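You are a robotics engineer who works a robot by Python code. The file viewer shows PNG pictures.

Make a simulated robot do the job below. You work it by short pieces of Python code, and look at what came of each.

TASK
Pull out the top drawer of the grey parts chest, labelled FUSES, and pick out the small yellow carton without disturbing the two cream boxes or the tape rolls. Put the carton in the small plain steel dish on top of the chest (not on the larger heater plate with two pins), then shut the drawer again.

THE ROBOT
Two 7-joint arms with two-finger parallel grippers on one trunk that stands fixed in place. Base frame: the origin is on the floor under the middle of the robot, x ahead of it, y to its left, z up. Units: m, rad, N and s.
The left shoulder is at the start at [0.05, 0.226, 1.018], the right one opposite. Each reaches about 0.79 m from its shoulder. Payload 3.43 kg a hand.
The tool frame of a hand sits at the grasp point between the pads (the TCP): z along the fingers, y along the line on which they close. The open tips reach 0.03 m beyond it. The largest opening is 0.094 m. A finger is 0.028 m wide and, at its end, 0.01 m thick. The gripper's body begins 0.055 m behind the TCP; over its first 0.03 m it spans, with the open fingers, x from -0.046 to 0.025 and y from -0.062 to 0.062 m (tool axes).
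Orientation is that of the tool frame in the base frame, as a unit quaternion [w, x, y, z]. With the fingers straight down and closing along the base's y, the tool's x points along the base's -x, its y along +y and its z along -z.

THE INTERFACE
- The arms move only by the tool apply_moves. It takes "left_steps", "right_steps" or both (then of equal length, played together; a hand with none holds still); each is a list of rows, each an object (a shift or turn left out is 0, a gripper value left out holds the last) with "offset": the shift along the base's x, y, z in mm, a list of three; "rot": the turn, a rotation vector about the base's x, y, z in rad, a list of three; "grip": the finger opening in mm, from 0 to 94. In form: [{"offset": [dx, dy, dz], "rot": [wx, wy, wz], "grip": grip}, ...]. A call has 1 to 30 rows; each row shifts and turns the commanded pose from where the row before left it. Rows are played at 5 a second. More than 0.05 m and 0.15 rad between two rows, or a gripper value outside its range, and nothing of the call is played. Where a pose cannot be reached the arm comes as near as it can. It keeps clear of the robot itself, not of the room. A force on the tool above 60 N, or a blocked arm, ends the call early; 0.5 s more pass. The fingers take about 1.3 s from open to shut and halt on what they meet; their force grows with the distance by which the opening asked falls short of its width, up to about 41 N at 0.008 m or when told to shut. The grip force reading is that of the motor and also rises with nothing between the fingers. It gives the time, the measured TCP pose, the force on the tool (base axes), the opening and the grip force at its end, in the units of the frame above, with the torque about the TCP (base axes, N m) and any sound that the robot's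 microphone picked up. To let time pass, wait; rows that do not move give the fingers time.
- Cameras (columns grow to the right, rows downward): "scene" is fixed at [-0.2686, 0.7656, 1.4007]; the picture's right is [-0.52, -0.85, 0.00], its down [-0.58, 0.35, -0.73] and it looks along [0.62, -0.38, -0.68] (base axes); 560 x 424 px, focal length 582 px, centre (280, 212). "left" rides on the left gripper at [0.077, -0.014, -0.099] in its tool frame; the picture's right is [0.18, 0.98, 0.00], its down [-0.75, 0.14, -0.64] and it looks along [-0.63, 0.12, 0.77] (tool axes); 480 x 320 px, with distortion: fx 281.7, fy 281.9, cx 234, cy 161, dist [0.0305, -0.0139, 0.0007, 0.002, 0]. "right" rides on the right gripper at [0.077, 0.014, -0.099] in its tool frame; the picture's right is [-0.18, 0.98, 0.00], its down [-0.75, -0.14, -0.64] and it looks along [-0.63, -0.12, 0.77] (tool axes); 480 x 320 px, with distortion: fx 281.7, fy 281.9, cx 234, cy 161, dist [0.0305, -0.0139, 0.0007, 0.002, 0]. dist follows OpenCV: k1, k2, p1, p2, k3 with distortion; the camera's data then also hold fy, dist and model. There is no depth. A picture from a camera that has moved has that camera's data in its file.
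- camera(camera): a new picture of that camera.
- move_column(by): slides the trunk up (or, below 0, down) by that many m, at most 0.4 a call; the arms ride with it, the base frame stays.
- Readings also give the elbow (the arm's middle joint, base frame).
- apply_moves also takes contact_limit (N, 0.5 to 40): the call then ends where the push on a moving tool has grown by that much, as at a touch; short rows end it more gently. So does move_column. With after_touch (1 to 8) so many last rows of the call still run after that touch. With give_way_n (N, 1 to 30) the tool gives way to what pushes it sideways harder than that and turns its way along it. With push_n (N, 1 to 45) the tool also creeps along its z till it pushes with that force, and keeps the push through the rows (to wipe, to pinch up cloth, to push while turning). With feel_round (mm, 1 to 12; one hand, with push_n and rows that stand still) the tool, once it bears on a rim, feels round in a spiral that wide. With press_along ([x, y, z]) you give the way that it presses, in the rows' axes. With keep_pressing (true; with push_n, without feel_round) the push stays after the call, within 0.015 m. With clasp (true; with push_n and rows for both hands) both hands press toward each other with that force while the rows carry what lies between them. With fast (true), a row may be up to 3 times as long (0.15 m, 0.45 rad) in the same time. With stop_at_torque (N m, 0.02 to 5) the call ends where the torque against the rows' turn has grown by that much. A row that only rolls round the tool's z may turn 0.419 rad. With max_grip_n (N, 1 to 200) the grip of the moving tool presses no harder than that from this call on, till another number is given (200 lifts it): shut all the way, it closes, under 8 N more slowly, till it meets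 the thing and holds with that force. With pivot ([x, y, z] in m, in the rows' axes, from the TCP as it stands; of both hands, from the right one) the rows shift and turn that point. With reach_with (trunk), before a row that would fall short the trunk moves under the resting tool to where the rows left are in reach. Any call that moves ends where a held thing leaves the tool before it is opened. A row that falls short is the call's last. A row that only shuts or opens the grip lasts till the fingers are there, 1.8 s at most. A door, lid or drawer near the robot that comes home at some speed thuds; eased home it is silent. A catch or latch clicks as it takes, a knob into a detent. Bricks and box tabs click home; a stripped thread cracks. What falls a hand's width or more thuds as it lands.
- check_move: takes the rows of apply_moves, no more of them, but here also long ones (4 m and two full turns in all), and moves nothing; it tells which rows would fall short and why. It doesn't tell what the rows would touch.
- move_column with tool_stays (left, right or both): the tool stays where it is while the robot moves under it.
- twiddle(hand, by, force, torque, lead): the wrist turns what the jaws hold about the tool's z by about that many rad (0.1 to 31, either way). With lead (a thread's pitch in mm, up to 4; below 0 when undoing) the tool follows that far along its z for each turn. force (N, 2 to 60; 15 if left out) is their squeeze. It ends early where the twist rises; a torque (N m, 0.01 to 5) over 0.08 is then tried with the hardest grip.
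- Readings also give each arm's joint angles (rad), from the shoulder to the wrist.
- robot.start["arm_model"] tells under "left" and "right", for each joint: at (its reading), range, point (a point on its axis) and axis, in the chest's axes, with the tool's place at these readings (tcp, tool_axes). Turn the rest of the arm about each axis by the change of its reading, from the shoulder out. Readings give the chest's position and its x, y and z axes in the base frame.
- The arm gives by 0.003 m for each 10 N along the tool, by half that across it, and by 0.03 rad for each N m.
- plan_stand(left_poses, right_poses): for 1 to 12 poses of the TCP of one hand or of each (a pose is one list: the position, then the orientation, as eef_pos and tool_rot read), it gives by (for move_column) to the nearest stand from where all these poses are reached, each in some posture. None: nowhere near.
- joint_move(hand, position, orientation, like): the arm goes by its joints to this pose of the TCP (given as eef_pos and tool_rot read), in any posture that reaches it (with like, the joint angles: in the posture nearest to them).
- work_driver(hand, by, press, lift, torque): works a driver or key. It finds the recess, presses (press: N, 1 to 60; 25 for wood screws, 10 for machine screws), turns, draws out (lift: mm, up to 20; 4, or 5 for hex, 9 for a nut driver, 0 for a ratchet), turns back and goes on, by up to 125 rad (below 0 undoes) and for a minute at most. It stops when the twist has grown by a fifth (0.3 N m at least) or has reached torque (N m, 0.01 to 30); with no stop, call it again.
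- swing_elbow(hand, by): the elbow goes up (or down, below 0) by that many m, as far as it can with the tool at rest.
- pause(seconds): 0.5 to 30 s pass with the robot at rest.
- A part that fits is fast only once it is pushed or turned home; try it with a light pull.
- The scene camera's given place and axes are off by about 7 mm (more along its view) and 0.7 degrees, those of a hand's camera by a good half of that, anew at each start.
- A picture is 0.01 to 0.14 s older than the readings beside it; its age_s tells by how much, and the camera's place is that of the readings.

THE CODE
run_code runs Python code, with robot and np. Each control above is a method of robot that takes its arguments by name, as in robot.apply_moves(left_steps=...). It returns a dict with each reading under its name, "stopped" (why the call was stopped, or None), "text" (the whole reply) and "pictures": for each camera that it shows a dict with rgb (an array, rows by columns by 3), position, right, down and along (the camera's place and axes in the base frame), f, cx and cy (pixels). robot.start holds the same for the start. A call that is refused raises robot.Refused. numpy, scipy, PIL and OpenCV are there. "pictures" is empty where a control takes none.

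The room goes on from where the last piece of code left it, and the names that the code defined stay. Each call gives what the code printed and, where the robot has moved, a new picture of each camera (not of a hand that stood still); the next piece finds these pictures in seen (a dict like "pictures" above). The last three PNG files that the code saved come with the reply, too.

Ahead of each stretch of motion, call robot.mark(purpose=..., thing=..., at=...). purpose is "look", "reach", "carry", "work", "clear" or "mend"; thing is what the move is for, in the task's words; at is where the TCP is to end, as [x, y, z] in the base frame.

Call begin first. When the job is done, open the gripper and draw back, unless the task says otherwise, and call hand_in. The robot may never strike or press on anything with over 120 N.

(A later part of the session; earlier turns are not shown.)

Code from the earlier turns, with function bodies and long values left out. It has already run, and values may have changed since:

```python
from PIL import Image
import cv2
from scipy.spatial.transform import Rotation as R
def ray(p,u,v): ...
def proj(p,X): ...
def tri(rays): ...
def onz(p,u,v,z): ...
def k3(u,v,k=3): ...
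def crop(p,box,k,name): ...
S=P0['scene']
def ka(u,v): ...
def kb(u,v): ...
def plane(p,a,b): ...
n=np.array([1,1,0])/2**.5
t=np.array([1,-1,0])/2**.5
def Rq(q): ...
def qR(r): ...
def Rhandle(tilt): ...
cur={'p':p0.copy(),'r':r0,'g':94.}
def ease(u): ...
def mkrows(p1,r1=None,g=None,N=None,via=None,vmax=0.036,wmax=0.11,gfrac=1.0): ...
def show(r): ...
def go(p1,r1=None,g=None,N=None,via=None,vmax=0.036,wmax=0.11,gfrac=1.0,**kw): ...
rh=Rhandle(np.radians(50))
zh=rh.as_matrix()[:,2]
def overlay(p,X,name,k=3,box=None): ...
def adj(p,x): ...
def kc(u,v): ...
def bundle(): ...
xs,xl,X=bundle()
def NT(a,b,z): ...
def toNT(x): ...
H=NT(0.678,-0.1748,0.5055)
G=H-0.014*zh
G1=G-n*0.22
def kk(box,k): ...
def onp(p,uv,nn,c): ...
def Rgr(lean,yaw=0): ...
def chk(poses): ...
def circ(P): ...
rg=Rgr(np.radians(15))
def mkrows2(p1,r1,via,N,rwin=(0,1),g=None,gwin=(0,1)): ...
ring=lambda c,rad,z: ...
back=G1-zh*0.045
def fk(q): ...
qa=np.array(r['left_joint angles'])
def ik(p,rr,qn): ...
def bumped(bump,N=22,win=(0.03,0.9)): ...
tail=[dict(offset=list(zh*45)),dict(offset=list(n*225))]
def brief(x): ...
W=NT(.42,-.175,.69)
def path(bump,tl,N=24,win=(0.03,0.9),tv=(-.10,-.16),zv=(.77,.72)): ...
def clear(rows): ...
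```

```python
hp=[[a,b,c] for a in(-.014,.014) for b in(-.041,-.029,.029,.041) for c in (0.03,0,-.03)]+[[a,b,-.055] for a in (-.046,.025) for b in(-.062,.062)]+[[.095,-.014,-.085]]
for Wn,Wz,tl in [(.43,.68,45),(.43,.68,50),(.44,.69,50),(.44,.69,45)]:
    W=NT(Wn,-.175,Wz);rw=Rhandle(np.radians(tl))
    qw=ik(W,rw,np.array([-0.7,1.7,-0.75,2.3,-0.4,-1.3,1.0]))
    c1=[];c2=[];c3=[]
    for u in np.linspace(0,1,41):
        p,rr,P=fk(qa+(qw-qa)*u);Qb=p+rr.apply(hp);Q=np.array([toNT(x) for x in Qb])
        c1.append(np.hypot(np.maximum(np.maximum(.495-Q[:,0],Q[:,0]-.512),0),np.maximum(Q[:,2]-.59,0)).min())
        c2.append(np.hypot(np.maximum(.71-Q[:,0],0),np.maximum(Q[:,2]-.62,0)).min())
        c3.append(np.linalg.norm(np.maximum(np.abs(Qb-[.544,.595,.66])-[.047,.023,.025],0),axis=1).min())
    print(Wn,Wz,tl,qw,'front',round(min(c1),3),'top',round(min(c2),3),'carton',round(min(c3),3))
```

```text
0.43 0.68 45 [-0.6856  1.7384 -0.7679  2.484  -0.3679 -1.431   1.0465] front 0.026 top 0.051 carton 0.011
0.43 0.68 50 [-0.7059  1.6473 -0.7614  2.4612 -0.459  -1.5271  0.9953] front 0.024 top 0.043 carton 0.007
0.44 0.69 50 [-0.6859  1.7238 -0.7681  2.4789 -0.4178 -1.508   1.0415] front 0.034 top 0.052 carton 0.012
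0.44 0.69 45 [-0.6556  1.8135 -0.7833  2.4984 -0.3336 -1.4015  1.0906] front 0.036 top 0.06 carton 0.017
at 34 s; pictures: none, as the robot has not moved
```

```python
V=NT(.63,-.14,.755);rv_=Rgr(np.radians(18),np.radians(20))
rows,new=mkrows(V,rv_,32,N=8)
c=robot.check_move(left_steps=rows)['text'];print(c)
if c.startswith('every'):
    robot.mark(purpose='reach',thing='handle of the top drawer labelled FUSES',at=list(G1))
    r=robot.apply_moves(left_steps=rows);cur.update(new);show(r)
    qa=np.array(r['left_joint angles'])
    hp=[[a,b,c] for a in(-.014,.014) for b in(-.028,.028) for c in (0.03,0,-.03)]+[[a,b,-.055] for a in (-.046,.025) for b in(-.062,.062)]+[[.095,-.014,-.085]]
    for Wn,Wz,tl in [(.42,.64,50),(.42,.66,50),(.43,.68,45),(.43,.68,50),(.44,.69,50)]:
        W=NT(Wn,-.175,Wz);rw=Rhandle(np.radians(tl))
        qw=ik(W,rw,np.array([-0.5,1.6,-0.9,2.3,-0.5,-1.3,1.0]))
        c1=[];tr=[]
        for u in np.linspace(0,1,41):
            p,rr,P=fk(qa+(qw-qa)*u);Qb=p+rr.apply(hp);Q=np.array([toNT(x) for x in Qb]);tr.append(toNT(p))
            c1.append(np.hypot(np.maximum(np.maximum(.495-Q[:,0],Q[:,0]-.512),0),np.maximum(Q[:,2]-.59,0)).min())
        print(Wn,Wz,tl,qw,'front',round(min(c1),3),np.round(tr[::8],3).tolist())
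```

```text
every row is in reach
{'stopped': None, 'clock': 36.2, 'left_eef_pos': [0.3443, 0.5445, 0.7537], 'left_tool_rot': [0.157, 0.213, 0.964, -0.033], 'left_force': [0.2, -0.3, 0.0], 'left_ft_torque': [-0.04, -0.03, 0.01], 'left_opening': 0.0324, 'left_finger_force': 0.0, 'left_joint angles': [0.134, 1.895, -0.766, 1.689, -0.99, 0.684, 2.384], 'left_elbow': [0.0576, 0.5167, 1.1025], "left joints allow a turn about the tool's z of": [5.411, -1.92], 'chest position': [-0.0003, 0.0005, 1.0161]}
["left joints allow a turn about the tool's z of: [5.411, -1.92]"]
0.42 0.64 50 [-0.5287  1.4625 -0.9361  2.3377 -0.5323 -1.4988  0.9079] front 0.001 [[0.629, -0.141, 0.753], [0.598, -0.089, 0.698], [0.561, -0.066, 0.662], [0.522, -0.075, 0.64], [0.476, -0.115, 0.631], [0.42, -0.175, 0.64]]
0.42 0.66 50 [-0.5382  1.5343 -0.9369  2.4069 -0.5122 -1.527   0.9348] front 0.014 [[0.629, -0.141, 0.753], [0.596, -0.089, 0.701], [0.558, -0.065, 0.669], [0.518, -0.075, 0.651], [0.474, -0.115, 0.646], [0.42, -0.175, 0.66]]
0.43 0.68 45 [-0.5047  1.7137 -0.9324  2.484  -0.374  -1.4171  1.0105] front 0.033 [[0.629, -0.141, 0.753], [0.595, -0.091, 0.711], [0.558, -0.069, 0.685], [0.521, -0.079, 0.67], [0.479, -0.117, 0.666], [0.43, -0.175, 0.68]]
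0.43 0.68 50 [-0.5248  1.636  -0.9352  2.4612 -0.4637 -1.5193  0.9796] front 0.029 [[0.629, -0.141, 0.753], [0.596, -0.089, 0.707], [0.56, -0.066, 0.68], [0.522, -0.076, 0.665], [0.48, -0.116, 0.663], [0.43, -0.175, 0.68]]
0.44 0.69 50 [-0.5046  1.7012 -0.9344  2.4789 -0.4261 -1.4937  1.0096] front 0.039 [[0.629, -0.141, 0.753], [0.598, -0.09, 0.712], [0.563, -0.068, 0.687], [0.528, -0.078, 0.674], [0.488, -0.117, 0.673], [0.44, -0.175, 0.69]]
at 36 s; pictures: scene, left
```

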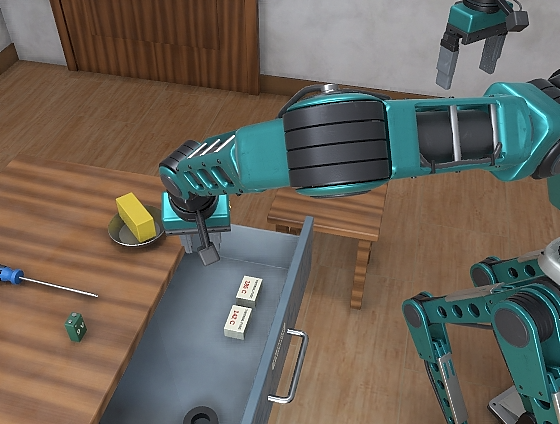

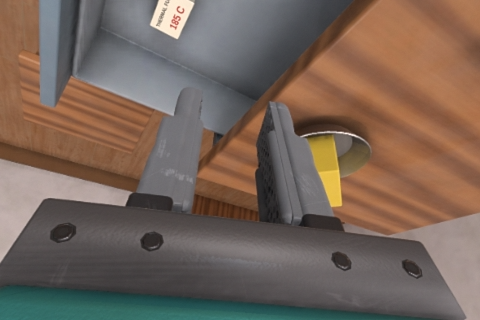

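```python
def path2(bump,N=18,win=(0,.9)):
    rows,new=mkrows2(back,rh,[NT(.47,-.165,.72),NT(.40,-.175,.68),NT(.385,-.175,.58)],N,win,g=32)
    rb=cur['r'];last=cur['r']
    for i,row in enumerate(rows,1):
        rb=R.from_rotvec(row['rot'])*rb
        e=ease(np.clip((i/N-win[0])/(win[1]-win[0]),0,1))
        rr=R.from_rotvec(-n*np.radians(bump)*np.sin(np.pi*e))*rb
        row['rot']=[float(x) for x in (rr*last.inv()).as_rotvec()];last=rr
    return rows,new
for win in [(0,.7),(0,.9),(.15,1)]:
    for bump in (-10,0,10,20):
        rows,new=path2(bump,18,win)
        print(win,bump,round(clear(rows),3),round(max(np.linalg.norm(x['rot']) for x in rows),3),brief(robot.check_move(left_steps=rows+tail)['text'])[:70])
```

```text
(0, 0.7) -10 0.041 0.123 every row is in reach
(0, 0.7) 0 0.041 0.111 every row is in reach
(0, 0.7) 10 0.041 0.122 every row is in reach
(0, 0.7) 20 0.041 0.153 every row is in reach
(0, 0.9) -10 0.041 0.095 every row is in reach
(0, 0.9) 0 0.041 0.086 every row is in reach
(0, 0.9) 10 0.041 0.096 every row is in reach
(0, 0.9) 20 0.041 0.118 every row is in reach
(0.15, 1) -10 0.041 0.101 every row is in reach
(0.15, 1) 0 0.041 0.091 every row is in reach
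(0.15, 1) 10 0.041 0.101 every row is in reach
(0.15, 1) 20 0.041 0.125 every row is in reach
at 36 s; pictures: scene
```

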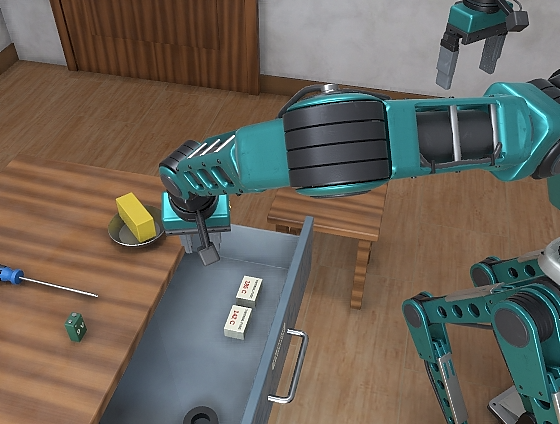

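```python
rows,new=path2(0,18,(0,.9))
robot.mark(purpose='reach',thing='handle of the top drawer labelled FUSES',at=list(G1))
r=robot.apply_moves(left_steps=rows);cur.update(new);show(r)
print(toNT(r['left_eef_pos']),toNT(back),(Rq(r['left_tool_rot'])*rh.inv()).as_rotvec())
Lx=robot.camera(camera='left')['pictures']['left']
overlay(adj(Lx,xl),[H-n*.22+t*a for a in np.linspace(-.06,.06,7)],'a.png',2)
```

```text
{'stopped': None, 'clock': 40.6, 'left_eef_pos': [0.165, 0.4157, 0.5421], 'left_tool_rot': [0.165, 0.348, 0.835, 0.392], 'left_force': [0.0, -0.2, 0.6], 'left_ft_torque': [0.02, -0.03, 0.02], 'left_opening': 0.0324, 'left_finger_force': 0.1, 'left_joint angles': [-0.731, 1.012, -0.606, 1.965, -0.737, -1.23, 0.716], 'left_elbow': [-0.0527, 0.4764, 0.88], "left joints allow a turn about the tool's z of": [4.014, -3.491], 'chest position': [-0.0003, 0.0005, 1.0178]}
["left joints allow a turn about the tool's z of: [4.014, -3.491]"]
[ 0.4106 -0.1773  0.5421] [ 0.4128 -0.1748  0.5434] [ 0.0025 -0.0064 -0.0056]
at 41 s; pictures: scene, left, a.png
```

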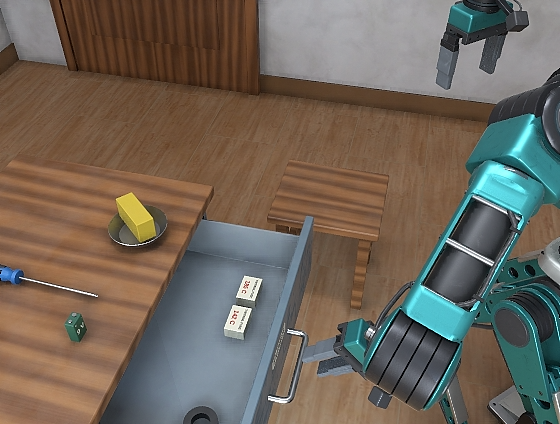

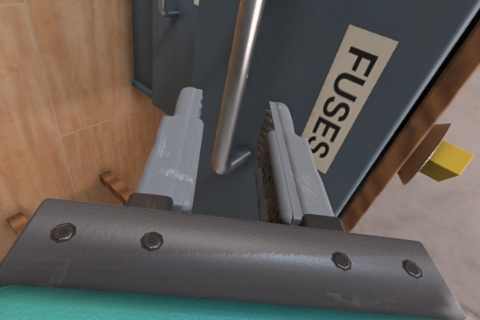

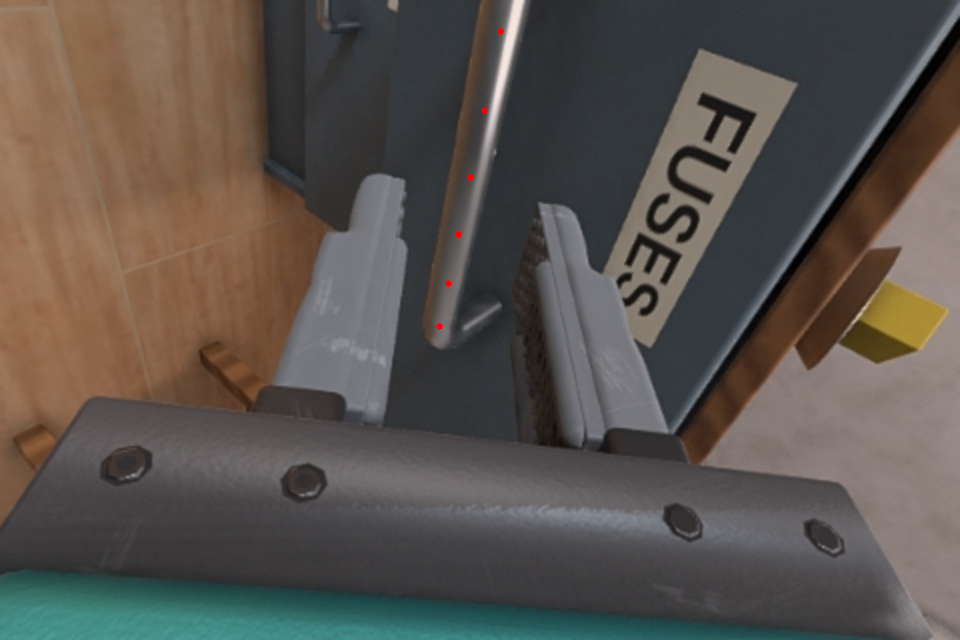

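```python
robot.mark(purpose='reach',thing='handle of the top drawer labelled FUSES',at=list(G1))
rows,new=mkrows(G1,N=5)
r=robot.apply_moves(left_steps=rows+[dict(grip=0)],max_grip_n=200);cur.update(new);cur['g']=0;show(r)
if not r['stopped'] and 0.009<r['left_opening']<0.014:
    robot.mark(purpose='work',thing='top drawer labelled FUSES',at=list(G))
    r=go(G-n*0.015,N=21)
    if not r['stopped']:
        r=robot.apply_moves(left_steps=[dict(offset=list(n*2.5))]*10,contact_limit=12);show(r)
        cur['p']=np.array(r['left_eef_pos'])
        print(toNT(r['left_eef_pos']),'at first grip',toNT([0.3495,0.5955,0.5147]))
```

```text
{'stopped': None, 'clock': 42.5, 'left_eef_pos': [0.191, 0.4407, 0.5147], 'left_tool_rot': [0.165, 0.348, 0.835, 0.393], 'left_force': [1.2, 3.1, 4.5], 'left_ft_torque': [0.07, 0.03, -0.04], 'left_opening': 0.0115, 'left_finger_force': 41.1, 'left_joint angles': [-0.632, 0.976, -0.599, 1.81, -0.709, -1.11, 0.709], 'left_elbow': [-0.0447, 0.4719, 0.8633], "left joints allow a turn about the tool's z of": [4.014, -3.665], 'chest position': [-0.0004, 0.0003, 1.0179]}
["left joints allow a turn about the tool's z of: [4.014, -3.665]"]
{'stopped': None, 'clock': 46.9, 'left_eef_pos': [0.3356, 0.5831, 0.5149], 'left_tool_rot': [0.163, 0.349, 0.836, 0.391], 'left_force': [-0.8, -0.6, 2.7], 'left_ft_torque': [0.04, 0.15, -0.09], 'left_opening': 0.0115, 'left_finger_force': 40.8, 'left_joint angles': [-0.208, 1.035, -0.555, 1.337, -0.361, -0.635, 0.459], 'left_elbow': [0.0333, 0.4801, 0.856], "left joints allow a turn about the tool's z of": [4.014, -6.283], 'chest position': [-0.0004, 0.0003, 1.0177]}
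["left joints allow a turn about the tool's z of: [4.014, -6.283]"]
{'stopped': "stopped in row 10 (left hand): the force on the tool changed by as much as was asked; the commanded pose now lies on the row's line, as far along as the tool got", 'clock': 49.3, 'left_eef_pos': [0.3475, 0.5957, 0.5128], 'left_tool_rot': [0.163, 0.349, 0.836, 0.391], 'left_force': [-0.9, -0.4, 3.3], 'left_ft_torque': [-0.15, 0.01, -0.28], 'left_opening': 0.0115, 'left_finger_force': 40.7, 'left_joint angles': [-0.155, 1.023, -0.564, 1.272, -0.335, -0.59, 0.421], 'left_elbow': [0.0398, 0.4767, 0.8508], "left joints allow a turn about the tool's z of": [4.014, -6.283], 'chest position': [-0.0004, 0.0004, 1.0178]}
["left joints allow a turn about the tool's z of: [4.014, -6.283]", 'heard: thud', "stopped in row 10 (left hand): the force on the tool changed by as much as was asked; the commanded pose now lies on the row's line, as far along as the tool got"]
[ 0.6669 -0.1755  0.5128] at first grip [ 0.6682 -0.1739  0.5147]
at 49 s; pictures: scene, left
```

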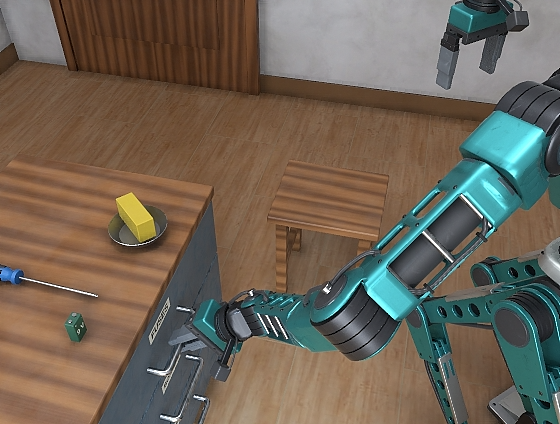

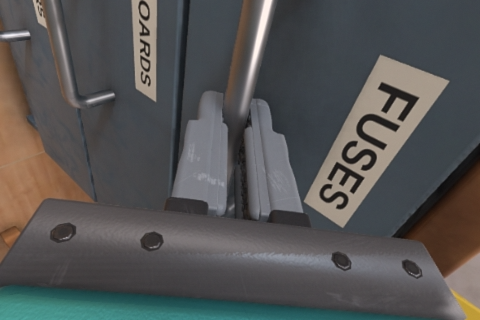

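```python
end=cur['p']-zh*0.13+np.array([0,0,0.03])
robot.mark(purpose='clear',thing='handle of the top drawer labelled FUSES',at=list(end))
cur['g']=30.
rows,new=mkrows2(end,cur['r'],[cur['p']-zh*0.09],9,g=70,gwin=(0.5,1))
print(robot.check_move(left_steps=rows)['text'])
r=robot.apply_moves(left_steps=[dict(grip=30)]+rows);cur.update(new);show(r)
Sx=robot.camera(camera='scene')['pictures']['scene']
box=(0,170,250,424)
a=np.hstack([np.array(Image.fromarray(p['rgb']).crop(box).resize((750,762),Image.BICUBIC)) for p in (S,Sx)]);Image.fromarray(a).save('a.png')
g=lambda p,b:cv2.cvtColor(p['rgb'],cv2.COLOR_RGB2GRAY)[b[1]:b[3],b[0]:b[2]].astype(np.float32)
for nm,b in {'label':(144,294,174,350),'battery':(58,306,94,348),'screwdriver':(0,260,104,304)}.items():
    print(nm,cv2.findTransformECC(g(S,b),g(Sx,b),np.eye(2,3,dtype=np.float32),cv2.MOTION_TRANSLATION)[1][:,2])
```

```text
every row is in reach
{'stopped': None, 'clock': 52.1, 'left_eef_pos': [0.2759, 0.5258, 0.6277], 'left_tool_rot': [0.163, 0.347, 0.838, 0.389], 'left_force': [-0.8, 0.3, -0.1], 'left_ft_torque': [0.01, 0.03, 0.01], 'left_opening': 0.0697, 'left_finger_force': 0.0, 'left_joint angles': [-0.688, 1.564, -0.454, 2.007, -0.269, -1.042, 0.853], 'left_elbow': [0.0575, 0.5298, 0.9992], "left joints allow a turn about the tool's z of": [3.84, -2.094], 'chest position': [-0.0003, 0.0004, 1.0178]}
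["left joints allow a turn about the tool's z of: [3.84, -2.094]"]
label [ 0.0078 -0.0233]
battery [0.0091 0.0066]
screwdriver [ 0.0038 -0.0003]
at 52 s; pictures: scene, left, a.png
```

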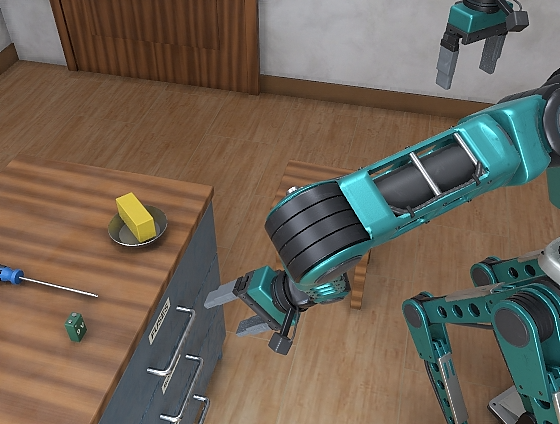

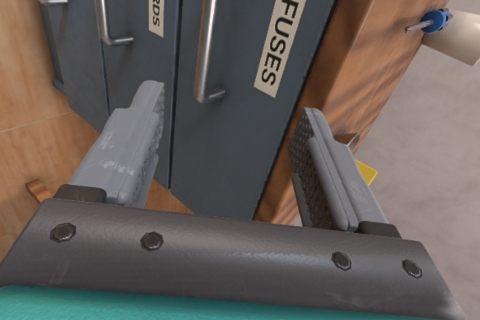

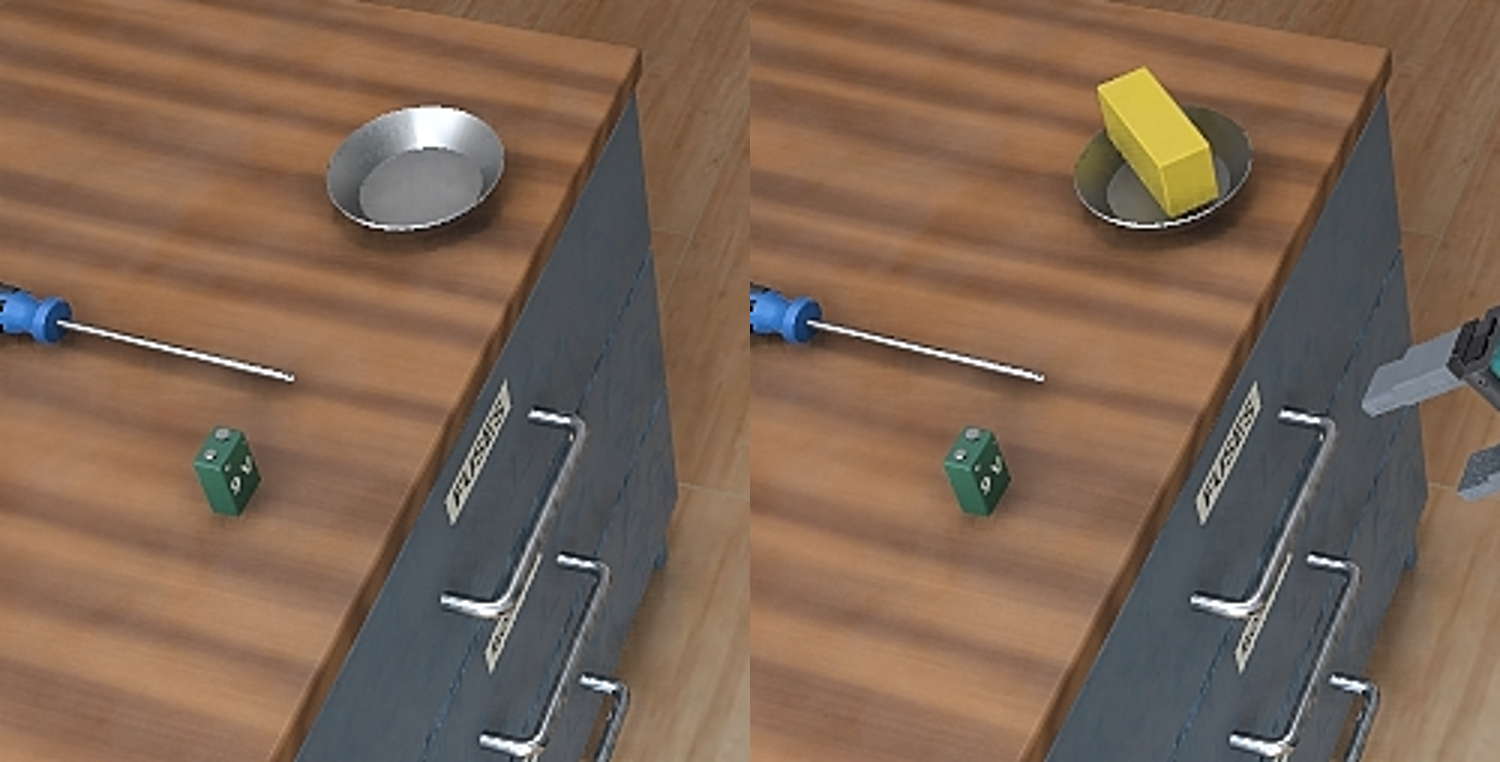

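Request:
hand_in()

```text
Handed in.
```

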